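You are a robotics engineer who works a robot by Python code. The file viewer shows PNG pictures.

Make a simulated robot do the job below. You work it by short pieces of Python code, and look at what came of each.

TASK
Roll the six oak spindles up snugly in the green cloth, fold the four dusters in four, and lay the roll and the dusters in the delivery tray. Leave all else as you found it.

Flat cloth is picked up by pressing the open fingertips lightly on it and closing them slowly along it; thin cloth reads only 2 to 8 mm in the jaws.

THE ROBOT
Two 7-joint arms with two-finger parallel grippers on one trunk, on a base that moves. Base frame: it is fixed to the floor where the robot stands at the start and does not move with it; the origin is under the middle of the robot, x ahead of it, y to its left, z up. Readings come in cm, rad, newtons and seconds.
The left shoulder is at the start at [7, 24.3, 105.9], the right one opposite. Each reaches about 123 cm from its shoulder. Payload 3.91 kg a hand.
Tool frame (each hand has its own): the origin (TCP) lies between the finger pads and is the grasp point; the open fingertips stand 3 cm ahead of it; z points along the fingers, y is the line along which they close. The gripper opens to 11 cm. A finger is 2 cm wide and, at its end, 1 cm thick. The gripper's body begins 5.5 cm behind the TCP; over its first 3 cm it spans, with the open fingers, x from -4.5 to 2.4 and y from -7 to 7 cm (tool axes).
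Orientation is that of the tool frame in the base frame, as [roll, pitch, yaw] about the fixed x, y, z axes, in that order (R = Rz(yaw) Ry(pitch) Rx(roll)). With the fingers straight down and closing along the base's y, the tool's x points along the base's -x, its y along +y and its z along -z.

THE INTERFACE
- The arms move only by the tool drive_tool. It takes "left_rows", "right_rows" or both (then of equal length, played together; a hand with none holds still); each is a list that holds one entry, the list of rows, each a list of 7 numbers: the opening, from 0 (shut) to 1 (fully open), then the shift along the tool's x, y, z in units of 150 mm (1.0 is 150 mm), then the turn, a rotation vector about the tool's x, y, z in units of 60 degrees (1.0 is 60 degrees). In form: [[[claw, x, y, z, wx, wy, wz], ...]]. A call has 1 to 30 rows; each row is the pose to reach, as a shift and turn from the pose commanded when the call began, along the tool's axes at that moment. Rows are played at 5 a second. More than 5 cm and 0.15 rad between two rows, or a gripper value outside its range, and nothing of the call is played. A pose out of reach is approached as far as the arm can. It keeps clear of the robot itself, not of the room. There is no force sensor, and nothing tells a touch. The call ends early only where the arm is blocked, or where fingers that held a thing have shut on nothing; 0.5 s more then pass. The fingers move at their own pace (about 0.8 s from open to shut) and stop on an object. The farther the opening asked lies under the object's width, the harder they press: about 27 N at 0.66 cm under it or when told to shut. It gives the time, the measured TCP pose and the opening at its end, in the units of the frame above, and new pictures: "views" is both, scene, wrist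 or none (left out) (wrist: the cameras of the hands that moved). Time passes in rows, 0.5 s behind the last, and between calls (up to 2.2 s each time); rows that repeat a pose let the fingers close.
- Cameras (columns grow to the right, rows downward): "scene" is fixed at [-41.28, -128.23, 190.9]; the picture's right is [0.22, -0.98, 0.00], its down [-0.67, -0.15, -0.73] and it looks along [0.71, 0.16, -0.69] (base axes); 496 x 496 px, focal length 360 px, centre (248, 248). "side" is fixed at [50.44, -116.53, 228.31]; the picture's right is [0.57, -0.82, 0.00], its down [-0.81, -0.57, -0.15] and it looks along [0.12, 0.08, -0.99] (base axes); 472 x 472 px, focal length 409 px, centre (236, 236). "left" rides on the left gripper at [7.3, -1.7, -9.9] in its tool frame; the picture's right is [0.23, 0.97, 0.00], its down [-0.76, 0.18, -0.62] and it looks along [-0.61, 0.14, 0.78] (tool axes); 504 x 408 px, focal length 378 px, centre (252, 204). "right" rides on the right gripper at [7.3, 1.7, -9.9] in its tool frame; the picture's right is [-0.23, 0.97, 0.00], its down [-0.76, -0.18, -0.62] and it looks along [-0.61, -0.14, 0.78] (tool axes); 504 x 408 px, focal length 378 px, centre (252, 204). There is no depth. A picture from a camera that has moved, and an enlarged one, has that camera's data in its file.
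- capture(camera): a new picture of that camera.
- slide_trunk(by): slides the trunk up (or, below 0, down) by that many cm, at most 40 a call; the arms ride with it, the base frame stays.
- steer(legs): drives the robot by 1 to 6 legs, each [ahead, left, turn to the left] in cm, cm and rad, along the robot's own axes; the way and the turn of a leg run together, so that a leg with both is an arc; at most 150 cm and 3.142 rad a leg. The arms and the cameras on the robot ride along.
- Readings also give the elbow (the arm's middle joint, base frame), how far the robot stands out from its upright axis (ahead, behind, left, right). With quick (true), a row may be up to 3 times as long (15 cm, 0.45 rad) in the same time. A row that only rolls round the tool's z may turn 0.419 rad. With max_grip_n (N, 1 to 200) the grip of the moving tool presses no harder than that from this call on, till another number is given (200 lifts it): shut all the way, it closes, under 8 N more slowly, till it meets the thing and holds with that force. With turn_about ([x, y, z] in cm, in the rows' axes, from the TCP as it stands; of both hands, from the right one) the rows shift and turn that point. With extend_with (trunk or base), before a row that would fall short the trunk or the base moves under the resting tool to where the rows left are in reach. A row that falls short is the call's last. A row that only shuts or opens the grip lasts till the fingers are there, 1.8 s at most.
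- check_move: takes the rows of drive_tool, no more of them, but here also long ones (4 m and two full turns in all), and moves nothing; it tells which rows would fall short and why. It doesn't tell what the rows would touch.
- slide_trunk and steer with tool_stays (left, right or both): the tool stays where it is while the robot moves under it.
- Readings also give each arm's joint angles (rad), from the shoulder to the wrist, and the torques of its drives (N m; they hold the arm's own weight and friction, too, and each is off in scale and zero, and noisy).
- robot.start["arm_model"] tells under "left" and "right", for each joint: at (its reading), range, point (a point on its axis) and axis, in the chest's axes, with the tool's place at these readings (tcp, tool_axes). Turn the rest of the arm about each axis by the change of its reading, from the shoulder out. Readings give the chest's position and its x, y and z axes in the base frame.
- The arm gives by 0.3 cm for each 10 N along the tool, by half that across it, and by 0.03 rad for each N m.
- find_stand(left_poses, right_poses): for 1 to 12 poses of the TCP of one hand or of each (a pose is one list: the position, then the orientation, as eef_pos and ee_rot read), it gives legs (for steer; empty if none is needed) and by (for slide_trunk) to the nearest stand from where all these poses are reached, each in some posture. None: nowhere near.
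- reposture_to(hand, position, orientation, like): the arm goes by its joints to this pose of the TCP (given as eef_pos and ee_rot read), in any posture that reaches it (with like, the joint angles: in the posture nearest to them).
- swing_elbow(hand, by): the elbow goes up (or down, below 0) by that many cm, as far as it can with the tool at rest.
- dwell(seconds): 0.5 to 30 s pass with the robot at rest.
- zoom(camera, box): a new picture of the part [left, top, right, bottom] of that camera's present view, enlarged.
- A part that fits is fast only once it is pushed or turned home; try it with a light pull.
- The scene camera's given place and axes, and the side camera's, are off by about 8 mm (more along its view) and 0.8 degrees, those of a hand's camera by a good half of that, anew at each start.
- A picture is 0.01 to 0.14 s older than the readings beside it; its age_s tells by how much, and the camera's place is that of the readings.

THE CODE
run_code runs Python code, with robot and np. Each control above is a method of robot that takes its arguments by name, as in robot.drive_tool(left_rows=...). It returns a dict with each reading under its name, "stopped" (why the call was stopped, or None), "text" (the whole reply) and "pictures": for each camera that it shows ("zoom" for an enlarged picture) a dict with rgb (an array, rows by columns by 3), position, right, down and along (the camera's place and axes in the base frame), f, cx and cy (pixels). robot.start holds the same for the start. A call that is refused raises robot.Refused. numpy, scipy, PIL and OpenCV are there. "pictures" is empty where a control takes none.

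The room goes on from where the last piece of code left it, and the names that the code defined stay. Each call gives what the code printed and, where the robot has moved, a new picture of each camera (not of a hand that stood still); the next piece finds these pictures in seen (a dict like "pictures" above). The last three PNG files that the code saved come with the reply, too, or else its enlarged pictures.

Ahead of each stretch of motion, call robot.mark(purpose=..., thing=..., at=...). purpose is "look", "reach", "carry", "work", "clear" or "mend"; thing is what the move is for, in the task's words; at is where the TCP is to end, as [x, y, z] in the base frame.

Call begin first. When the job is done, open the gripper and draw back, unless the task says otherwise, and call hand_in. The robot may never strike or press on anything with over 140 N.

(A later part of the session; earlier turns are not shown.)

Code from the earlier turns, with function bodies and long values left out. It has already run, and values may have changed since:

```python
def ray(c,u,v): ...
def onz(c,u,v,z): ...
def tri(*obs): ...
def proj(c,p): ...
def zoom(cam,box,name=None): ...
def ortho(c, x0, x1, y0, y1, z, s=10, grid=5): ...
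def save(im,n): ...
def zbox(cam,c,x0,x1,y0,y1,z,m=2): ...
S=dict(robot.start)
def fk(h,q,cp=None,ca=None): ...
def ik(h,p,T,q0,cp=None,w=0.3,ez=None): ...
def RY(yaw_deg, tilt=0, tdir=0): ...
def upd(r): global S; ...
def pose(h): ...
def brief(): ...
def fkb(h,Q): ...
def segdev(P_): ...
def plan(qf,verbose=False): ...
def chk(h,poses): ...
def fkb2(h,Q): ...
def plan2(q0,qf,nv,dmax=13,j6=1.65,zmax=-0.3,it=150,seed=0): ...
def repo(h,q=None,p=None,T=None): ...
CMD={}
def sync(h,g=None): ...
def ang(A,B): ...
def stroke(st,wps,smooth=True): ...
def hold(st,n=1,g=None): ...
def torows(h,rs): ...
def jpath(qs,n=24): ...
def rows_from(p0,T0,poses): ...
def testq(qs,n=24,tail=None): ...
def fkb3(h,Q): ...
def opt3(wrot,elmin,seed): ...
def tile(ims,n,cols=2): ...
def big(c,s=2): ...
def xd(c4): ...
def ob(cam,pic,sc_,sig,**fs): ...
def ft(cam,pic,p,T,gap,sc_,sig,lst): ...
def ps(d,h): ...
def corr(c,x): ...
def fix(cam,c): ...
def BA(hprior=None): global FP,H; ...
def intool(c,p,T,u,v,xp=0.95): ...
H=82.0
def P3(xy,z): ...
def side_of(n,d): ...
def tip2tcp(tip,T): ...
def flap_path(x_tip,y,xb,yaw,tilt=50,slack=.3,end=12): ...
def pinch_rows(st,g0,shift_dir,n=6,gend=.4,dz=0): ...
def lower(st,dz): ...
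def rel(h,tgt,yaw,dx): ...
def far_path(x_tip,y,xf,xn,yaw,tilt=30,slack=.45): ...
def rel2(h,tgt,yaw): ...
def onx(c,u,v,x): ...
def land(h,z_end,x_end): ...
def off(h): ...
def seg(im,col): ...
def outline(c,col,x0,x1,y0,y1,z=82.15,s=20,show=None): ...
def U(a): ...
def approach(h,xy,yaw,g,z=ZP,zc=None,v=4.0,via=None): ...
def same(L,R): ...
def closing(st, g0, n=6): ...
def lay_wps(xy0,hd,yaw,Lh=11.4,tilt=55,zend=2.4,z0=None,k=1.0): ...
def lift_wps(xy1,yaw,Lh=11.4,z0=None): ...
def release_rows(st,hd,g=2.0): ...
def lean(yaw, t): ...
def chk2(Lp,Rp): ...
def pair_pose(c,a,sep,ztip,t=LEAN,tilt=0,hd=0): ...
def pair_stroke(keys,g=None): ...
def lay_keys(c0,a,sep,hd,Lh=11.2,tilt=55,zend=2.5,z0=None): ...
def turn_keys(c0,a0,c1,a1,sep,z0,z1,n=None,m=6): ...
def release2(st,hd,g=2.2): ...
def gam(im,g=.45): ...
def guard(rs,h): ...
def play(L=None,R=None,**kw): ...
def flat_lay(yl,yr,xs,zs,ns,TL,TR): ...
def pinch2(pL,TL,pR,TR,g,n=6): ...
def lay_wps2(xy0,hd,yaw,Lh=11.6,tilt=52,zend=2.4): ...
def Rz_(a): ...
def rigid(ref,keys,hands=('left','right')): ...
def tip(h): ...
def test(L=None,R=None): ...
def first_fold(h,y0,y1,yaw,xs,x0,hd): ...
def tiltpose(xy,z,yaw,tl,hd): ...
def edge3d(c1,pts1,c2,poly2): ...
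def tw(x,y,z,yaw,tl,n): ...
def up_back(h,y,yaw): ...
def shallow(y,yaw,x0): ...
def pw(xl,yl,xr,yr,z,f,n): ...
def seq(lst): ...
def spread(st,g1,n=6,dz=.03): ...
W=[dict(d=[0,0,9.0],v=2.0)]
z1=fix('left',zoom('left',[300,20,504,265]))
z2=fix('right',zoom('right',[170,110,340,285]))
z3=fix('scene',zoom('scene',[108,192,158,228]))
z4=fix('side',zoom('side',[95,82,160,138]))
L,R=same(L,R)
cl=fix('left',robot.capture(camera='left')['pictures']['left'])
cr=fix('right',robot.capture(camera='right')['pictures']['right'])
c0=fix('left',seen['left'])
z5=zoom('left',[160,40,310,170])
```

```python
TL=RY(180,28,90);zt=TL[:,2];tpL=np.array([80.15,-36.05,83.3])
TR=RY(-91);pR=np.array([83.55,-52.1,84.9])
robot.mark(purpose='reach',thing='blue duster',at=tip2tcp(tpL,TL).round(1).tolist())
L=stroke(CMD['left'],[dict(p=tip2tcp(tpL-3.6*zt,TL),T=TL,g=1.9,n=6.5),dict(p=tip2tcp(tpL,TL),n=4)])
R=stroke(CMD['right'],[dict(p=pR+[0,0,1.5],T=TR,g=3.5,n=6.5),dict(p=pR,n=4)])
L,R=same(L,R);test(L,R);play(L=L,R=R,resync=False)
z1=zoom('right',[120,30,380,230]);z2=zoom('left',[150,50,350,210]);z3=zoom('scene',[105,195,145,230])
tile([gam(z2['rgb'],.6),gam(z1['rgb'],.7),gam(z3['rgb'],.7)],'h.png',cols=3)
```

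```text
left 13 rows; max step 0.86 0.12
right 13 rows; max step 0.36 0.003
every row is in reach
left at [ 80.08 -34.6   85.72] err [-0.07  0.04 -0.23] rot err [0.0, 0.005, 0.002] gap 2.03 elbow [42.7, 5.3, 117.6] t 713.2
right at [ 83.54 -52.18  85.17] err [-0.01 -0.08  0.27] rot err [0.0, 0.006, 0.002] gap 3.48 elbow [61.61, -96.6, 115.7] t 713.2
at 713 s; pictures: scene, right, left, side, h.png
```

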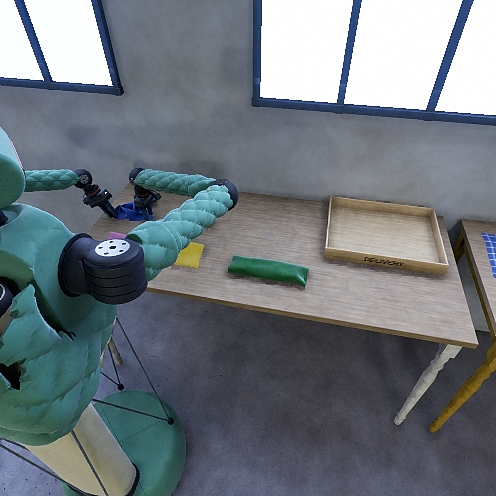

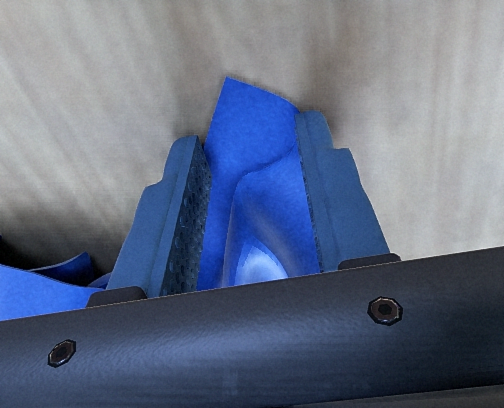

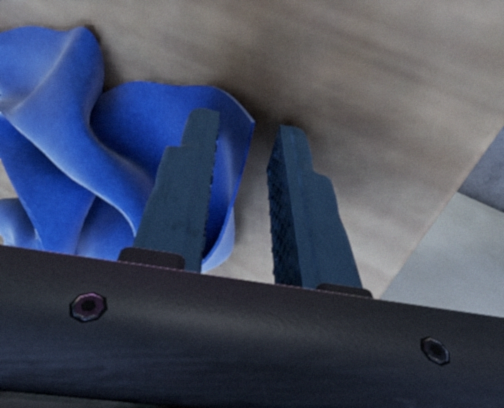

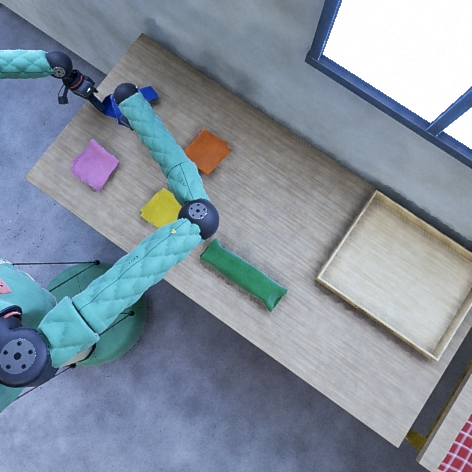

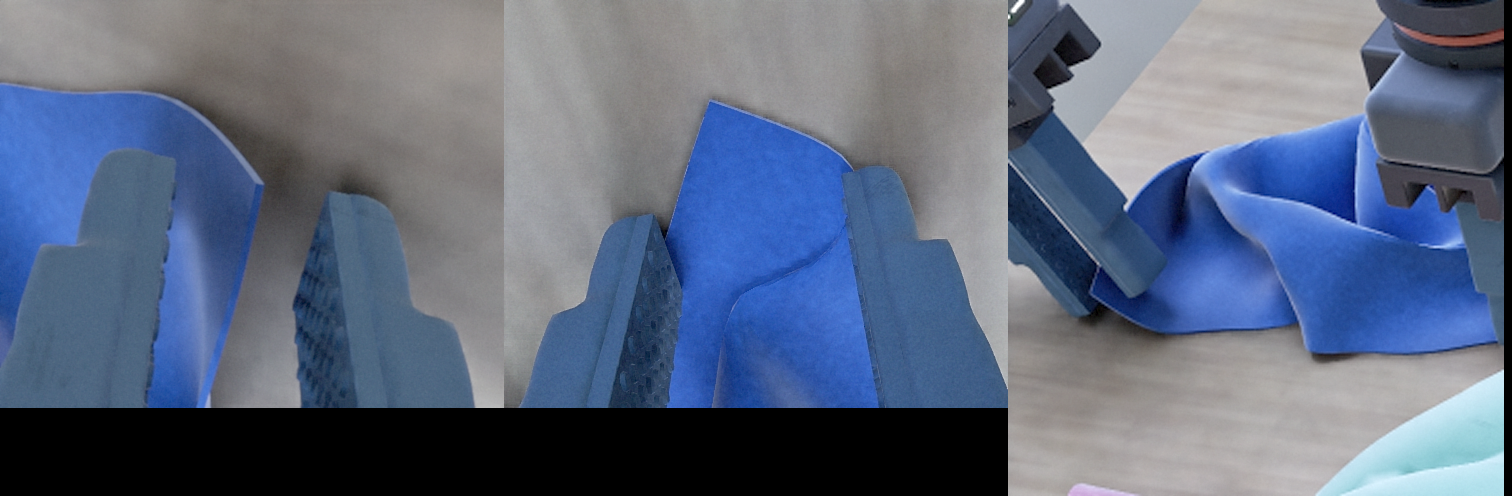

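```python
pR=np.array([83.3,-51.1,84.9])
R=stroke(CMD['right'],[dict(d=[0,0,1.2],n=1.2),dict(p=pR+[0,0,1.2],n=1.5),dict(p=pR,n=2)]);R+=[(pR,TR,3.5*(1-i/6)) for i in range(1,7)]
L=hold(CMD['left'],len(R)-3)+stroke(CMD['left'],[dict(d=[0,0,.05],g=0,n=3)],smooth=False)
play(L=L,R=R,resync=False)
W=[dict(d=[0,0,.8],n=2),dict(d=[0,0,2.5],v=1.3)]
play(L=stroke(CMD['left'],W),R=stroke(CMD['right'],W),resync=False)
z1=zoom('right',[120,30,380,230]);z2=zoom('left',[150,50,350,210]);z3=zoom('scene',[100,185,165,235])
tile([gam(z2['rgb'],.6),gam(z1['rgb'],.7),gam(z3['rgb'],.7)],'h.png',cols=3)
```

```text
STOPPED stopped in row 12 (right hand): the held thing left the tool; the commanded pose is now the measured one
t 717.5 stopped stopped in row 12 (right hand): the held thing left the tool; the commanded pose is now the measured one base [2.29, -60.68, 0.008]
  left [80.14, -34.54, 85.76] [-2.649, -0.009, -3.14] gap 0.7 elbow [42.7, 5.3, 117.7] q [1.306, 0.937, -1.655, 1.696, 1.78, -0.977, 0.607]
  right [83.36, -51.19, 85.21] [3.135, -0.005, -1.59] gap 0.52 elbow [61.8, -95.8, 116.0] q [1.367, 0.281, -1.7, 1.45, 1.389, -1.367, -0.339]
Traceback (most recent call last):
  File "code194", line 4, in <module>
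    play(L=L,R=R,resync=False)
    ~~~~^^^^^^^^^^^^^^^^^^^^^^
  File "code85", line 14, in play
    return _play(L=L,R=R,**kw)
  File "code14", line 40, in play
    print('STOPPED',r['stopped']);brief();raise RuntimeError('stopped')
                                          ^^^^^^^^^^^^^^^^^^^^^^^^^^^^^
RuntimeError: stopped
at 718 s; pictures: scene, right, left, side
```

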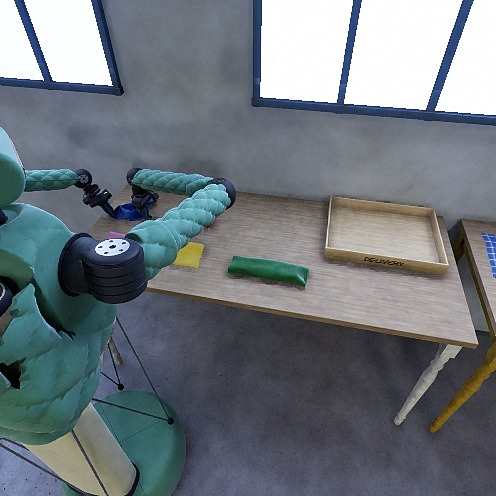

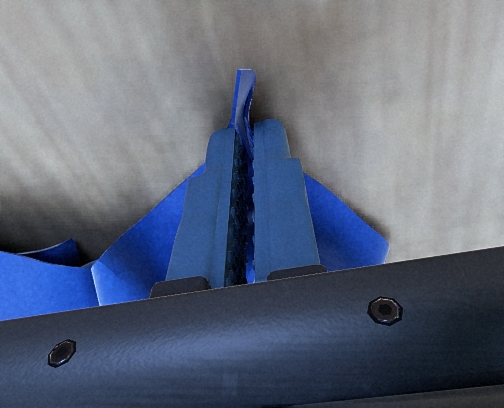

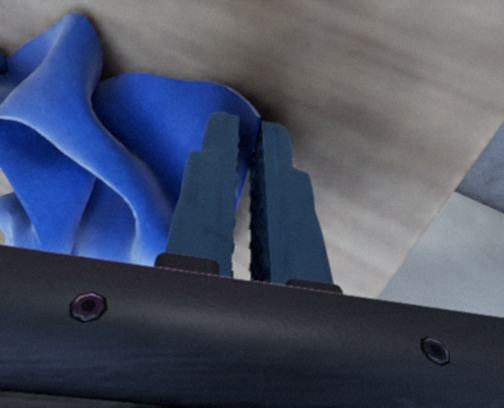

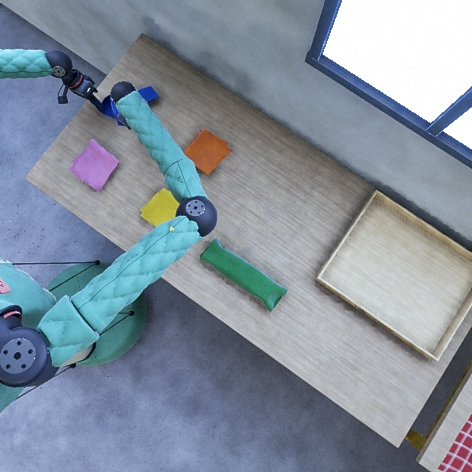

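```python
sync('left',0);sync('right',0)
W=[dict(d=[0,0,.15],n=3),dict(d=[0,0,.8],n=2),dict(d=[0,0,2.5],v=1.3)]
play(L=stroke(CMD['left'],W),R=stroke(CMD['right'],W),resync=False)
z1=zoom('right',[120,30,380,230]);z2=zoom('left',[150,50,350,210]);z3=zoom('scene',[100,185,165,235])
tile([gam(z2['rgb'],.6),gam(z1['rgb'],.7),gam(z3['rgb'],.7)],'h.png',cols=3)
```

```text
left at [ 80.1  -34.56  89.23] err [-0.04 -0.02  0.02] rot err [0.0, 0.0, 0.0] gap 0.2 elbow [42.3, 5.9, 118.9] t 720.3
right at [ 83.28 -51.19  88.63] err [-0.08  0.   -0.03] rot err [0.0, 0.0, 0.0] gap 0.35 elbow [62.0, -96.3, 117.5] t 720.3
at 720 s; pictures: scene, right, left, side, h.png
```

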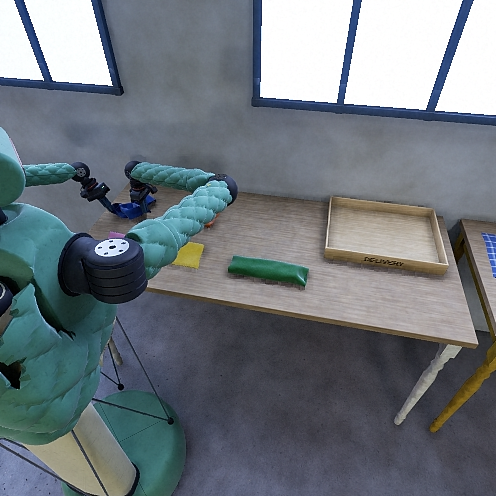

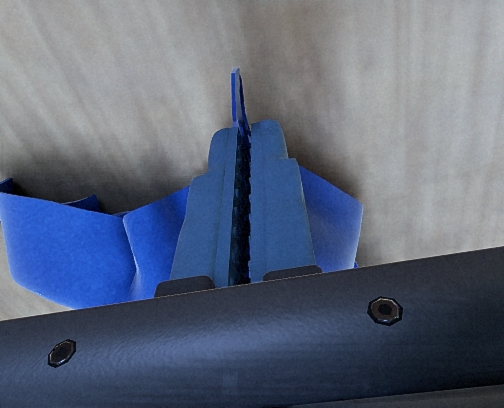

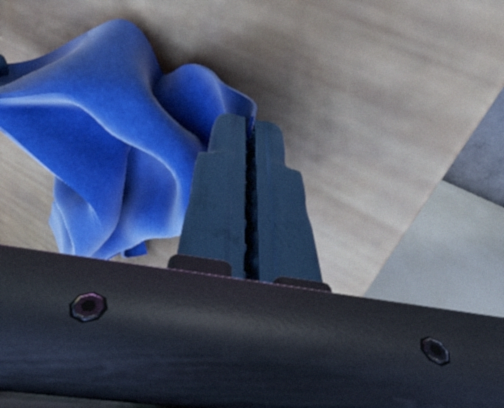

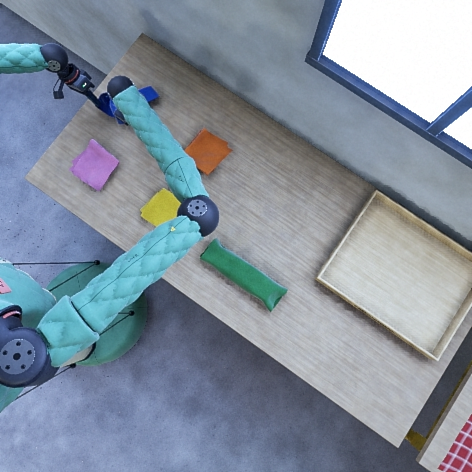

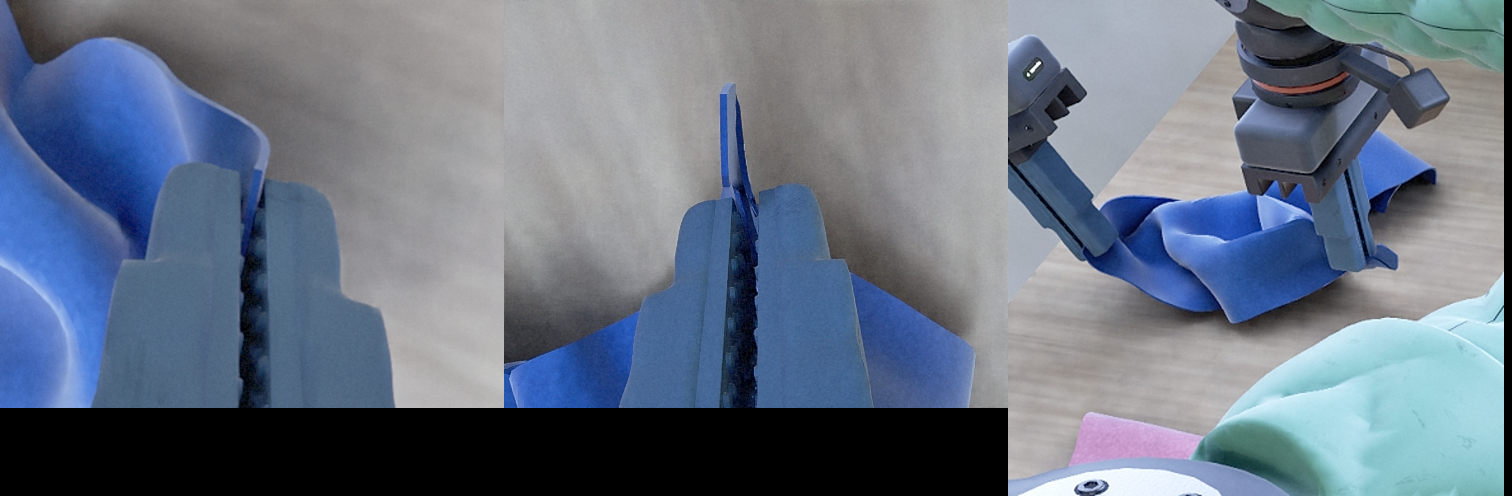

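```python
robot.mark(purpose='work',thing='blue duster: hang it and lay it flat',at=[99,-34,114.5])
def bw(xl,xr,yl,yr,zl,zr,f,n):
    a=RY(180,28+10*f,90);b=RY(-91-44*f)
    return dict(p=tip2tcp([xl,yl,zl],a),T=a,n=n),dict(p=tip2tcp([xr,yr,zr],b),T=b,n=n)
W=[bw(82,84,-36,-53.5,92,91.5,.3,3),bw(86,86.5,-36,-55.5,101,100.3,.7,3.5),bw(91,91,-36,-56,111,110,1,3.6),bw(95,95,-36,-56.2,113.5,112.5,1,2),bw(100,100,-36,-56.2,113,112,1,3)]
L=stroke(CMD['left'],[w[0] for w in W]);R=stroke(CMD['right'],[w[1] for w in W]);test(L,R)
play(L=L,R=R,resync=False)
za=zoom('side',[70,30,190,150]);zb=zoom('scene',[100,125,200,225])
tile([gam(za['rgb'],.8),gam(zb['rgb'],.8)],'h.png')
```

```text
left 18 rows; max step 2.91 0.019
right 18 rows; max step 2.81 0.082
every row is in reach
left at [ 99.86 -34.21 115.46] err [-0.14 -0.06  0.1 ] rot err [0.004, 0.0, 0.0] gap 0.2 elbow [52.4, -3.4, 126.9] t 724.4
right at [ 99.83 -56.23 114.98] err [-0.17 -0.03 -0.02] rot err [0.001, -0.006, 0.003] gap 0.35 elbow [63.4, -92.5, 131.1] t 724.4
at 726 s; pictures: scene, right, left, side, h.png
```

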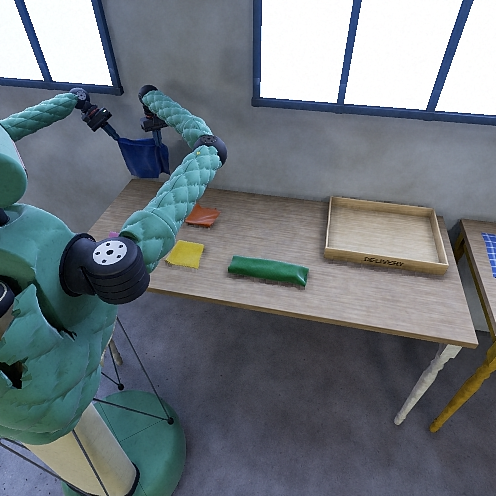

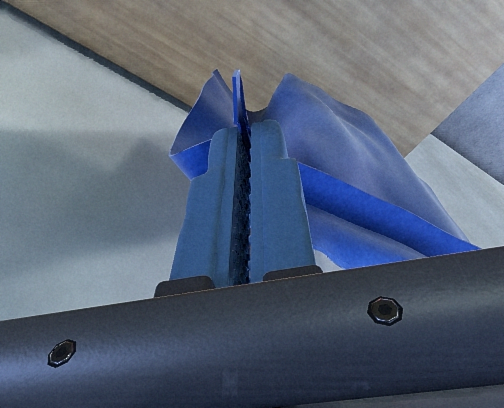

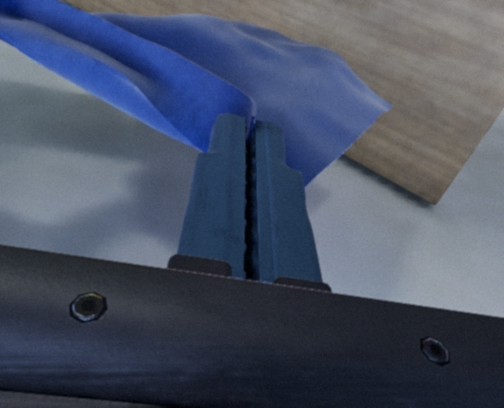

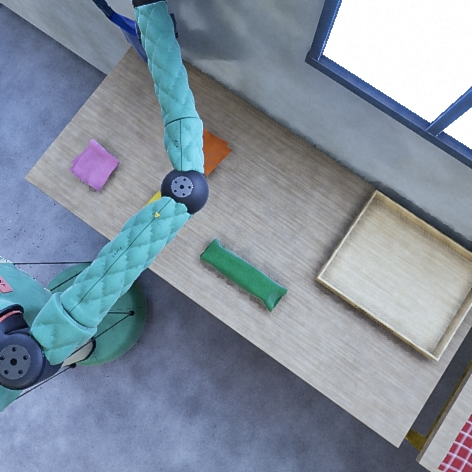

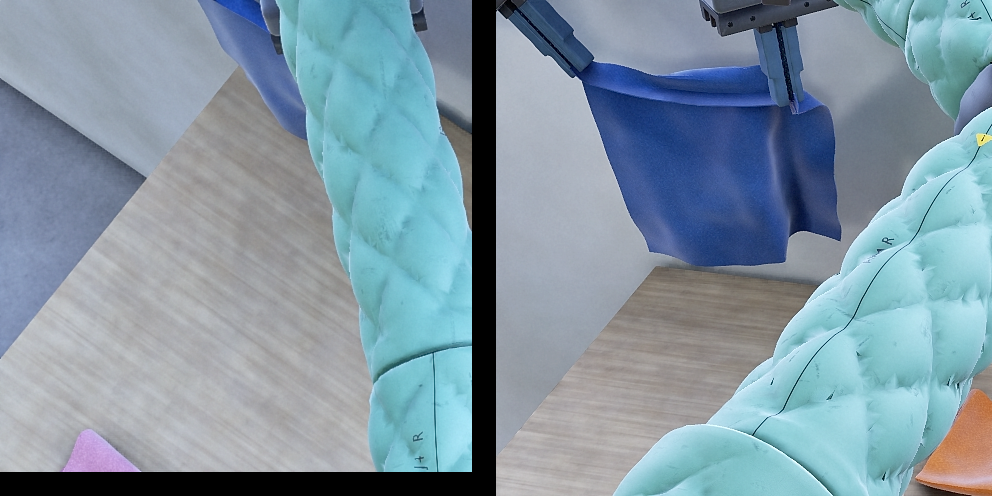

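```python
W=[bw(101.5,101.5,-36,-56.4,109.5,108.3,1,2.5),bw(101,101,-36,-56.4,107,105.7,1,1.6),bw(97.5,97.8,-36,-56.4,103.8,102.7,1,2),bw(87.5,88.6,-36,-56.4,94.3,93.6,1,4.5),bw(79.3,81,-36,-56.4,86.6,86.2,1,4),bw(74.5,76.5,-36,-56.4,83.5,83.1,1,3)]
L=stroke(CMD['left'],[w[0] for w in W]);R=stroke(CMD['right'],[w[1] for w in W]);test(L,R)
robot.mark(purpose='work',thing='blue duster: lay it flat',at=L[-1][0].round(1).tolist())
play(L=L,R=R,resync=False)
zp=fix('side',zoom('side',[75,55,200,180]));z1=zoom('right',[60,30,400,300]);z3=zoom('scene',[100,175,180,245])
tile([gam(ortho(zp,68,106,-66,-28,82.3,15),.7),gam(z1['rgb'],.7),gam(z3['rgb'],.7)],'h.png',cols=3)
```

```text
left 20 rows; max step 3.0 0.0
right 20 rows; max step 2.81 0.0
every row is in reach
left at [ 74.43 -34.22  85.83] err [-0.07 -0.07 -0.03] rot err [0.002, 0.0, 0.0] gap 0.2 elbow [37.4, 8.7, 116.4] t 731.3
right at [ 76.45 -56.35  85.98] err [-0.05  0.05 -0.12] rot err [0.004, -0.006, 0.003] gap 0.35 elbow [59.7, -103.2, 115.8] t 731.3
at 731 s; pictures: scene, right, left, side, h.png
```

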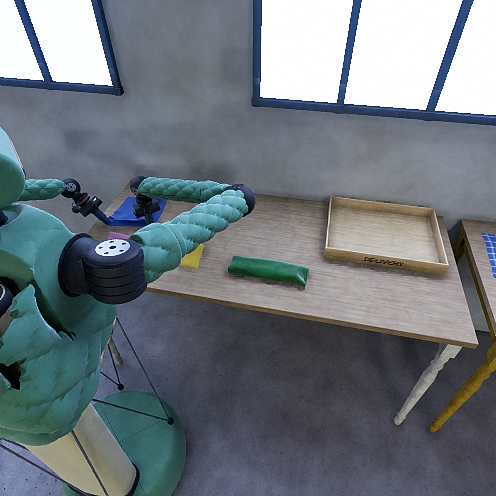

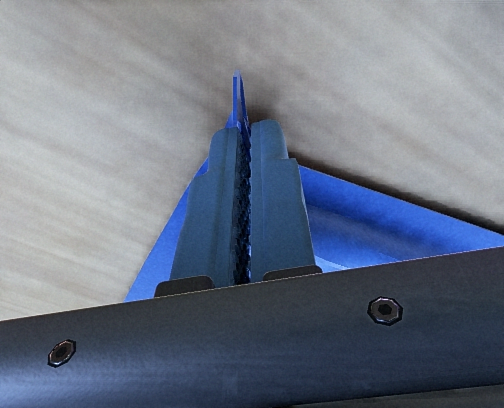

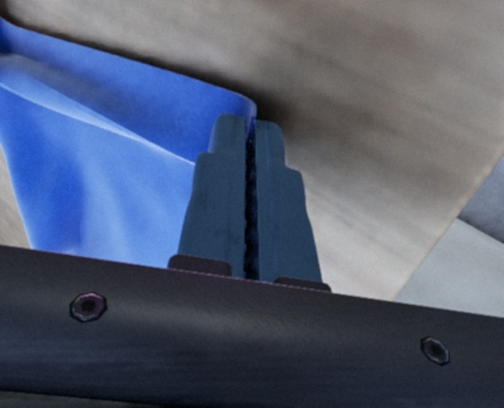

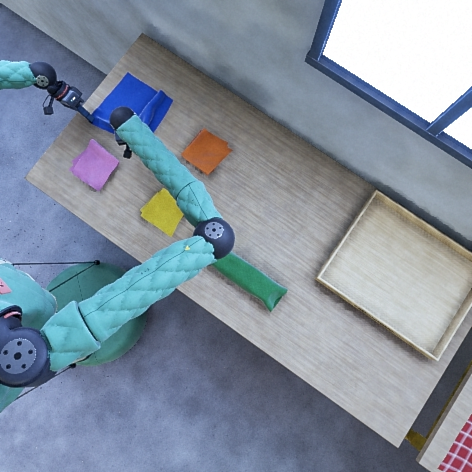

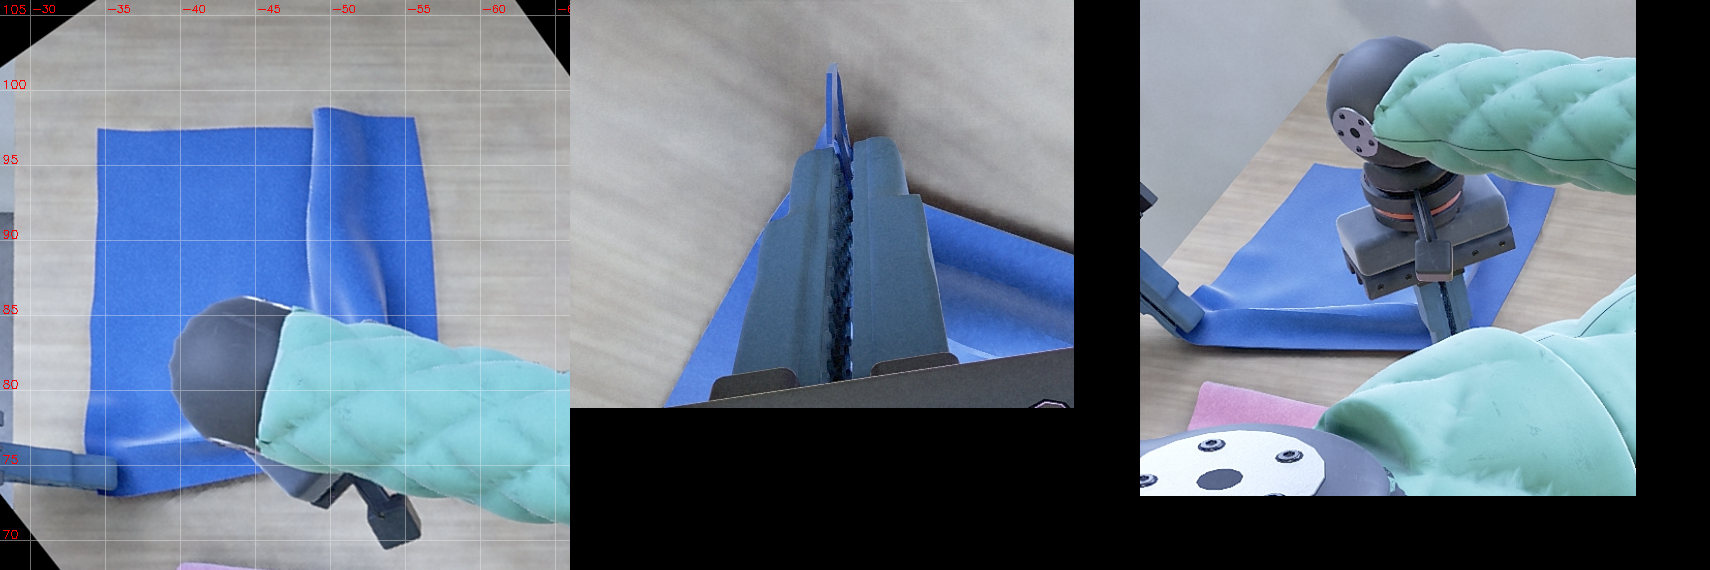

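```python
robot.mark(purpose='work',thing='blue duster: smooth it',at=[74.5,-58,85])
R=stroke(CMD['right'],[dict(p=[76.5,-56.4,84.98],v=.5)])
R+=stroke(R[-1],[dict(d=[-2.2,-1.7,0],g=3.7,n=7)],smooth=False)
L=hold(CMD['left'],len(R)-3);L+=stroke(L[-1],[dict(d=[0,.4,.25],g=1.5,n=3)],smooth=False)
play(L=L,R=R,resync=False)
L=stroke(CMD['left'],[dict(d=[0,1.5,2.2],n=2),dict(p=[86,-36.5,90.5],T=RY(130,10,90),g=3,n=7),dict(p=[94,-37.2,88.3],T=RY(90),g=4.5,n=5.5)])
R=stroke(CMD['right'],[dict(d=[0,0,3],n=2.5),dict(p=[86,-57,91],T=RY(-105),g=3.8,n=6.5),dict(p=[94,-55.5,88.6],T=RY(-90),g=3,n=5.5)])
L,R=same(L,R);test(L,R);play(L=L,R=R,resync=False)
cl=fix('left',robot.capture(camera='left')['pictures']['left']);cr=fix('right',robot.capture(camera='right')['pictures']['right'])
zp=fix('side',zoom('side',[75,55,200,180]))
tile([gam(ortho(zp,68,102,-64,-30,82.3,17),.7),gam(ortho(cl,80,102,-48,-30,82.15,24),.7),gam(ortho(cr,80,102,-62,-44,82.15,24),.7)],'h.png',cols=3)
```

```text
left at [ 74.47 -33.8   86.13] err [-0.03 -0.05  0.02] rot err [-0.0, 0.002, -0.0] gap 1.48 elbow [37.2, 8.9, 116.4] t 734.2
right at [ 74.28 -58.03  85.14] err [-0.02  0.07  0.16] rot err [0.001, -0.003, 0.0] gap 3.71 elbow [58.8, -105.1, 115.1] t 734.2
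left 17 rows; max step 1.72 0.137
right 17 rows; max step 1.8 0.078
every row is in reach
left at [ 93.96 -37.22  88.34] err [-0.04 -0.02  0.04] rot err [-0.002, 0.002, 0.003] gap 4.47 elbow [54.6, -7.2, 120.7] t 738.1
right at [ 93.87 -55.51  88.54] err [-0.13 -0.01 -0.06] rot err [0.002, -0.007, -0.002] gap 3.02 elbow [62.5, -94.7, 118.3] t 738.1
at 738 s; pictures: scene, right, left, side, h.png
```

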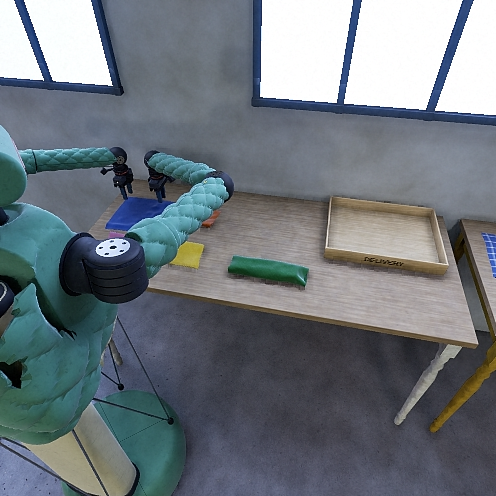

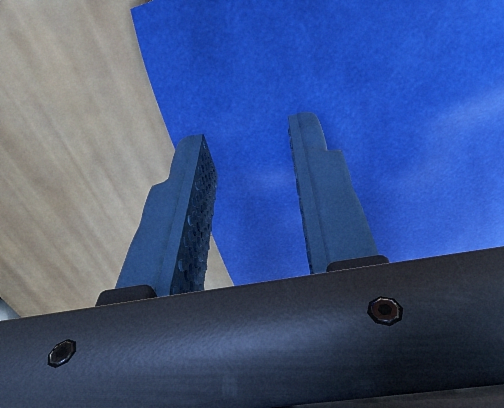

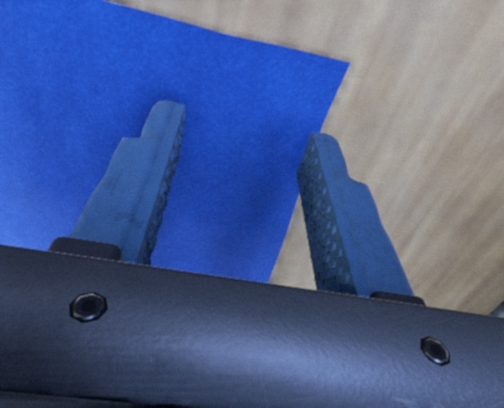

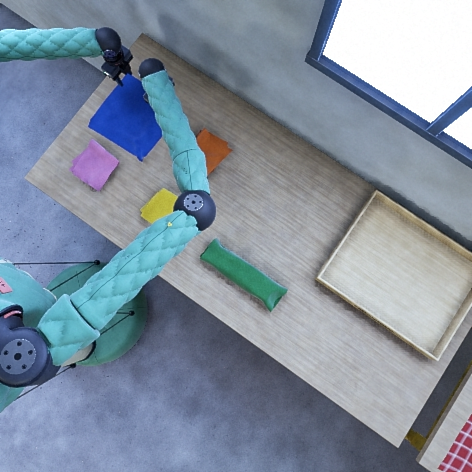

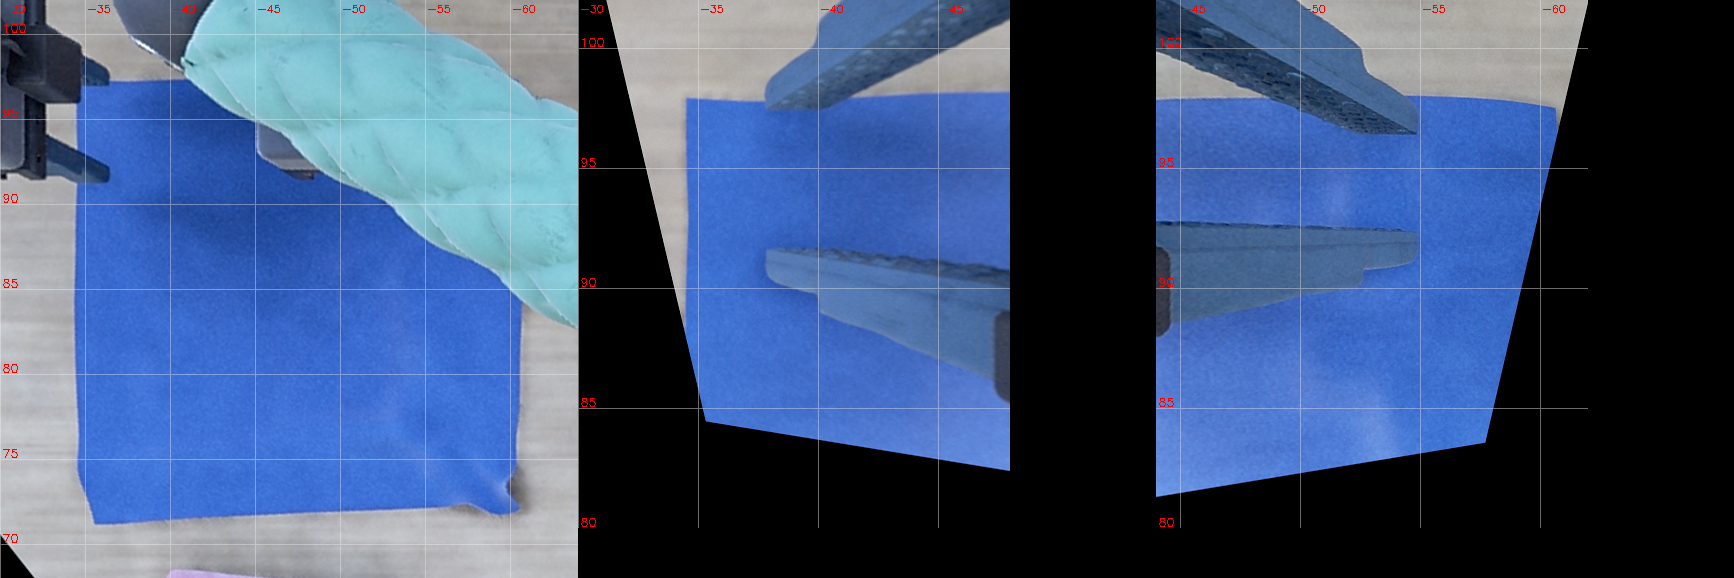

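```python
z1=fix('side',zoom('side',[78,112,104,138]));z2=fix('scene',zoom('scene',[98,210,124,236]));z3=fix('side',zoom('side',[128,146,154,172]))
tile([gam(z1['rgb'],.6),gam(z2['rgb'],.6),gam(z3['rgb'],.6)],'h.png',cols=3)
```

```text
at 738 s; pictures: h.png
```

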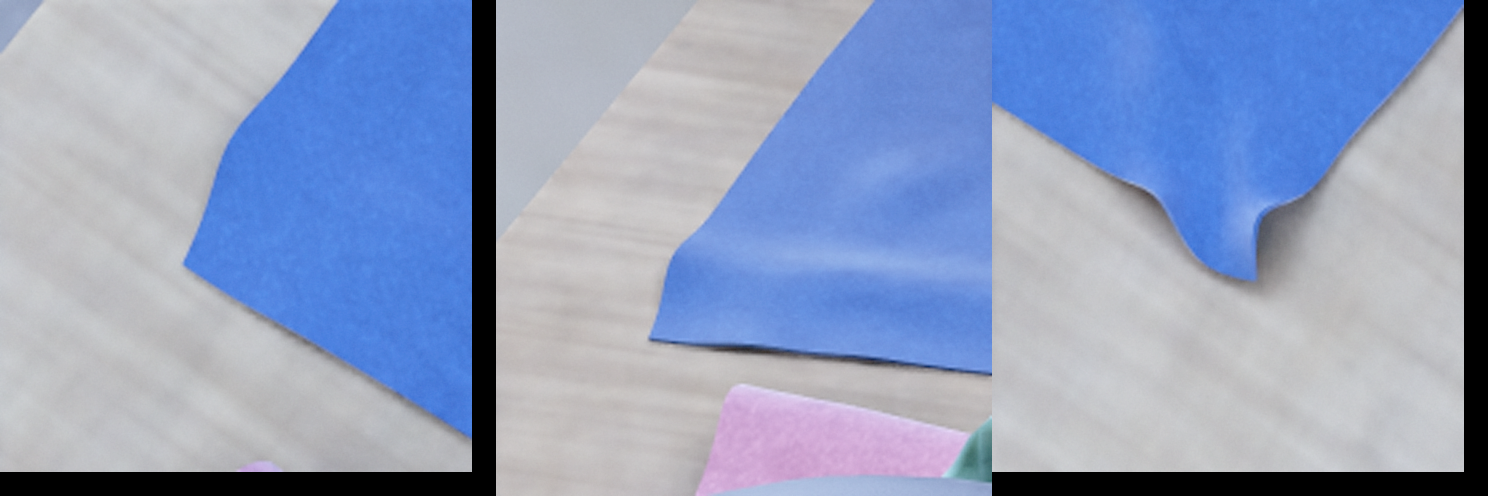

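```python
robot.mark(purpose='work',thing='blue duster: first fold',at=[84.6,-36.1,84.85])
L=stroke(CMD['left'],[dict(p=[85.3,-36.2,87.4],n=4.5),dict(p=[84.6,-36.1,86],n=1.5)]);R=stroke(CMD['right'],[dict(p=[85.3,-58.8,87.4],g=4.5,n=4.5),dict(p=[84.65,-59.0,86],n=1.5)])
play(L=L,R=R,resync=False)
cl=fix('left',robot.capture(camera='left')['pictures']['left']);cr=fix('right',robot.capture(camera='right')['pictures']['right'])
zp=fix('side',zoom('side',[75,55,200,180]))
tile([gam(ortho(zp,68,102,-64,-30,82.2,17),.7),gam(ortho(cl,76,94,-42,-30,82.15,30,grid=1),.7),gam(ortho(cr,76,94,-65,-53,82.15,30,grid=1),.7)],'h.png',cols=3)
```

```text
left at [ 84.55 -36.15  86.02] err [-0.05 -0.05  0.02] rot err [-0.002, 0.002, 0.003] gap 4.47 elbow [50.4, -1.5, 120.5] t 740.1
right at [ 84.53 -58.94  85.94] err [-0.12  0.06 -0.06] rot err [-0.002, -0.007, -0.002] gap 4.32 elbow [60.4, -102.1, 117.4] t 740.1
at 740 s; pictures: scene, right, left, side, h.png
```

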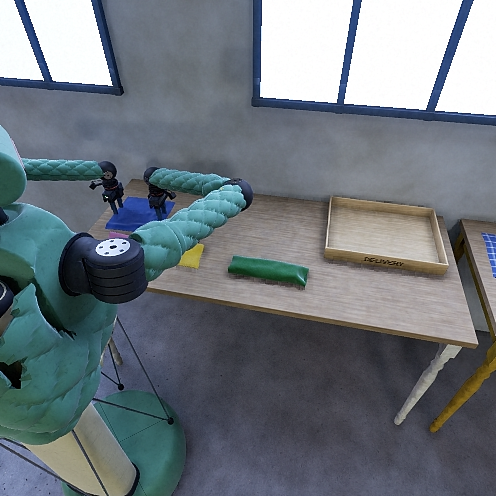

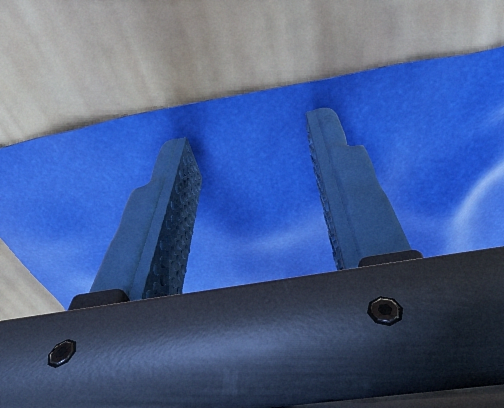

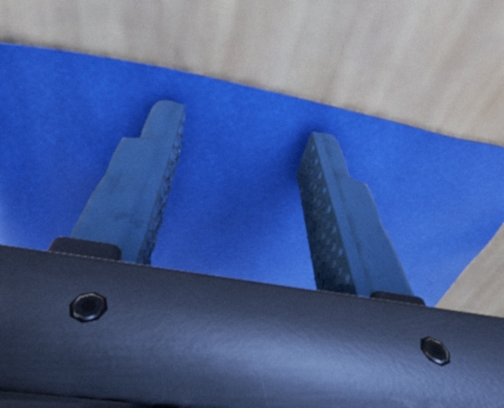

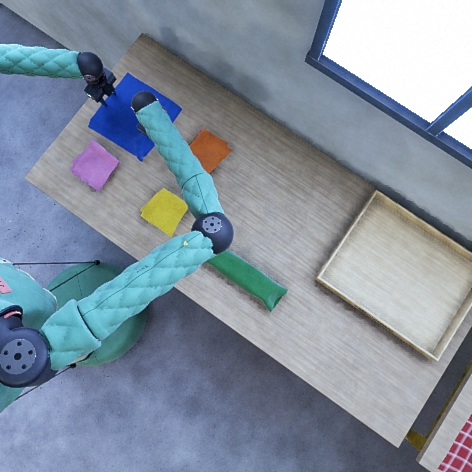

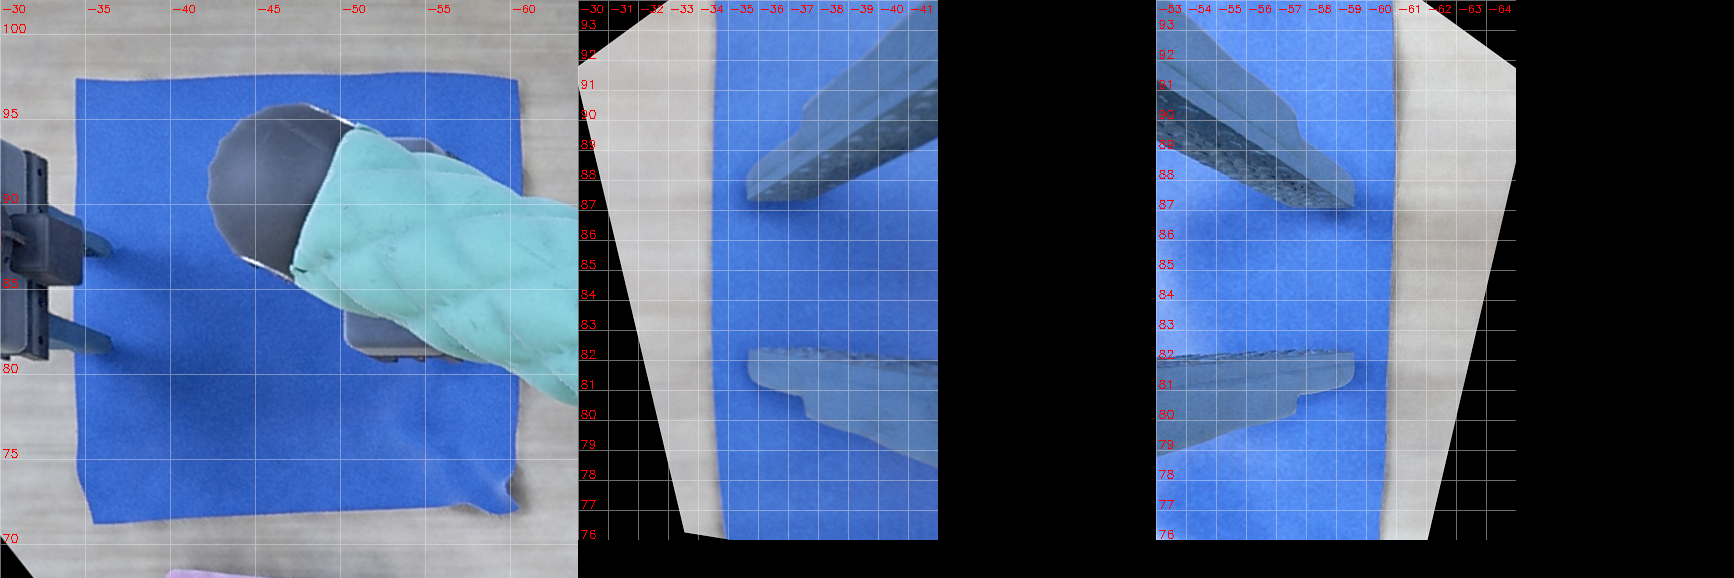

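```python
pinch2([84.55,-36.0,84.85],RY(90),[84.85,-59.3,84.87],RY(-90),4.5,n=7)
zp=fix('side',zoom('side',[75,55,200,180]));z1=zoom('right',[120,30,380,230]);z2=zoom('left',[120,30,380,230])
tile([gam(ortho(zp,68,102,-64,-30,82.2,16),.7),gam(z2['rgb'],.7),gam(z1['rgb'],.7)],'h.png',cols=3)
```

```text
left at [ 84.52 -36.03  85.18] err [-0.03 -0.03  0.33] rot err [-0.002, -0.006, 0.0] gap 0.26 elbow [50.3, -1.6, 119.9] t 744.6
right at [ 84.76 -59.2   85.14] err [-0.09  0.1   0.27] rot err [-0.002, -0.002, 0.002] gap 0.26 elbow [60.3, -102.0, 116.8] t 744.6
at 745 s; pictures: scene, right, left, side, h.png
```

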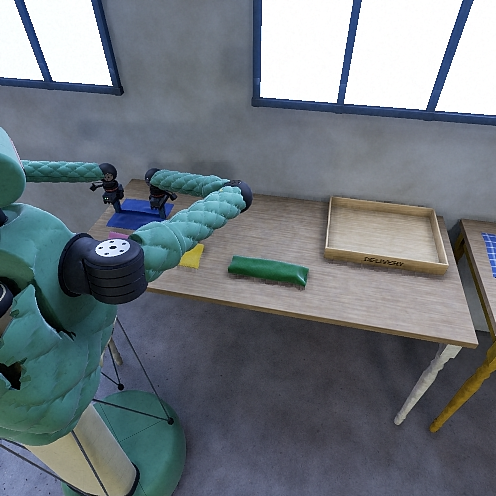

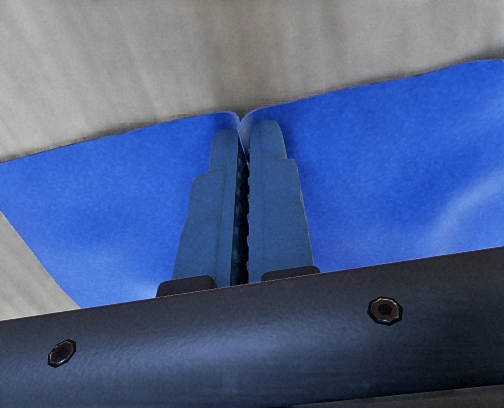

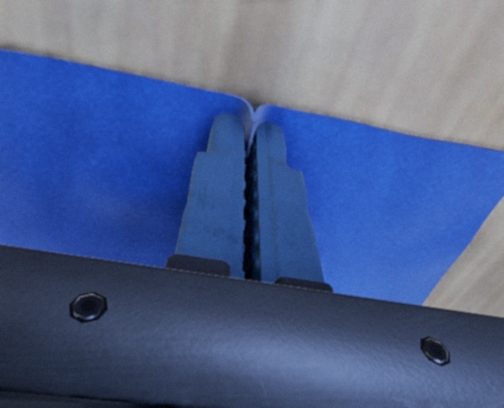

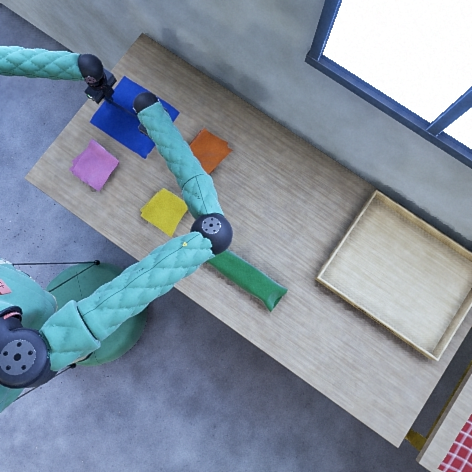

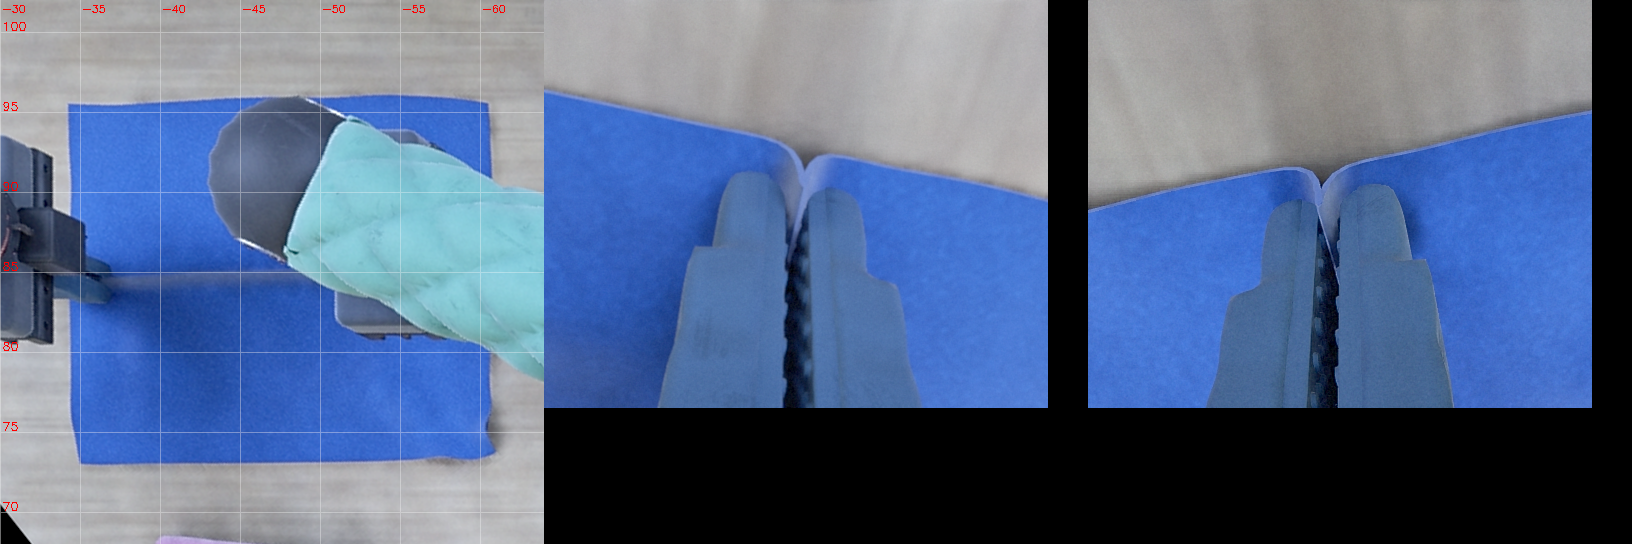

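```python
robot.mark(purpose='work',thing='blue duster: first fold',at=[81.6,-36,86.3])
def tw2(x,y,z,yaw,tl,n):
    T=RY(yaw,tl,180);return dict(p=tip2tcp([x,y,z],T),T=T,n=n)
def up_out(h,y,yaw):
    T=RY(yaw,10,180)
    return stroke(CMD[h],[dict(d=[0,0,.8],n=2),dict(d=[0,0,2],v=1.2),dict(d=[0,0,10.6],v=2.3),dict(d=[2,0,1],n=1.5),dict(p=tip2tcp([101,y,96.0],T),T=T,v=2.3),dict(p=tip2tcp([102.5,y,95.5],T),n=1.5)])
def shallow2(y,yaw,x0):
    return [tw2(x0-s,y,H+z,yaw,tl,n) for s,z,tl,n in((1.2,12.5,11,1.2),(4.2,11.2,15,1.8),(8.2,9.3,21,2.2),(12.2,6.3,31,2.3),(15.8,3.6,44,2.3),(18.5,2.4,52,2))]
L=up_out('left',-36,90);R=up_out('right',-59.3,-90);L,R=same(L,R);L+=hold(L[-1],1);R+=hold(R[-1],1)
test(L,R);play(L=L,R=R,resync=False)
assert min(S['left_finger_gap'],S['right_finger_gap'])>.1
L=stroke(CMD['left'],shallow2(-36,90,102.5));R=stroke(CMD['right'],shallow2(-59.3,-90,102.5));test(L,R)
play(L=L,R=R,resync=False)
zp=fix('side',zoom('side',[90,60,200,170]));z1=zoom('right',[110,0,330,200]);z2=zoom('left',[160,0,380,200])
tile([gam(z2['rgb'],.7),gam(z1['rgb'],.7),gam(ortho(zp,76,102,-65,-30,82.5,16),.7)],'h.png',cols=3)
```

```text
left 21 rows; max step 2.21 0.028
right 21 rows; max step 2.2 0.028
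every row is in reach
left at [101.89 -36.05  98.52] err [-0.09 -0.05  0.07] rot err [0.005, -0.0, -0.002] gap 0.26 elbow [56.0, -8.7, 125.3] t 749.2
right at [101.89 -59.34  98.43] err [-0.09 -0.04 -0.02] rot err [0.002, -0.0, -0.0] gap 0.26 elbow [62.9, -95.7, 123.8] t 749.2
left 14 rows; max step 2.32 0.093
right 14 rows; max step 2.32 0.093
every row is in reach
left at [ 81.59 -36.04  86.24] err [-0.05 -0.04 -0.01] rot err [-0.002, -0.002, 0.003] gap 0.26 elbow [42.6, 4.8, 115.6] t 753.1
right at [ 81.52 -59.33  86.15] err [-0.12 -0.03 -0.1 ] rot err [0.002, -0.0, 0.002] gap 0.26 elbow [58.6, -106.0, 115.9] t 753.1
at 755 s; pictures: scene, right, left, side, h.png
```

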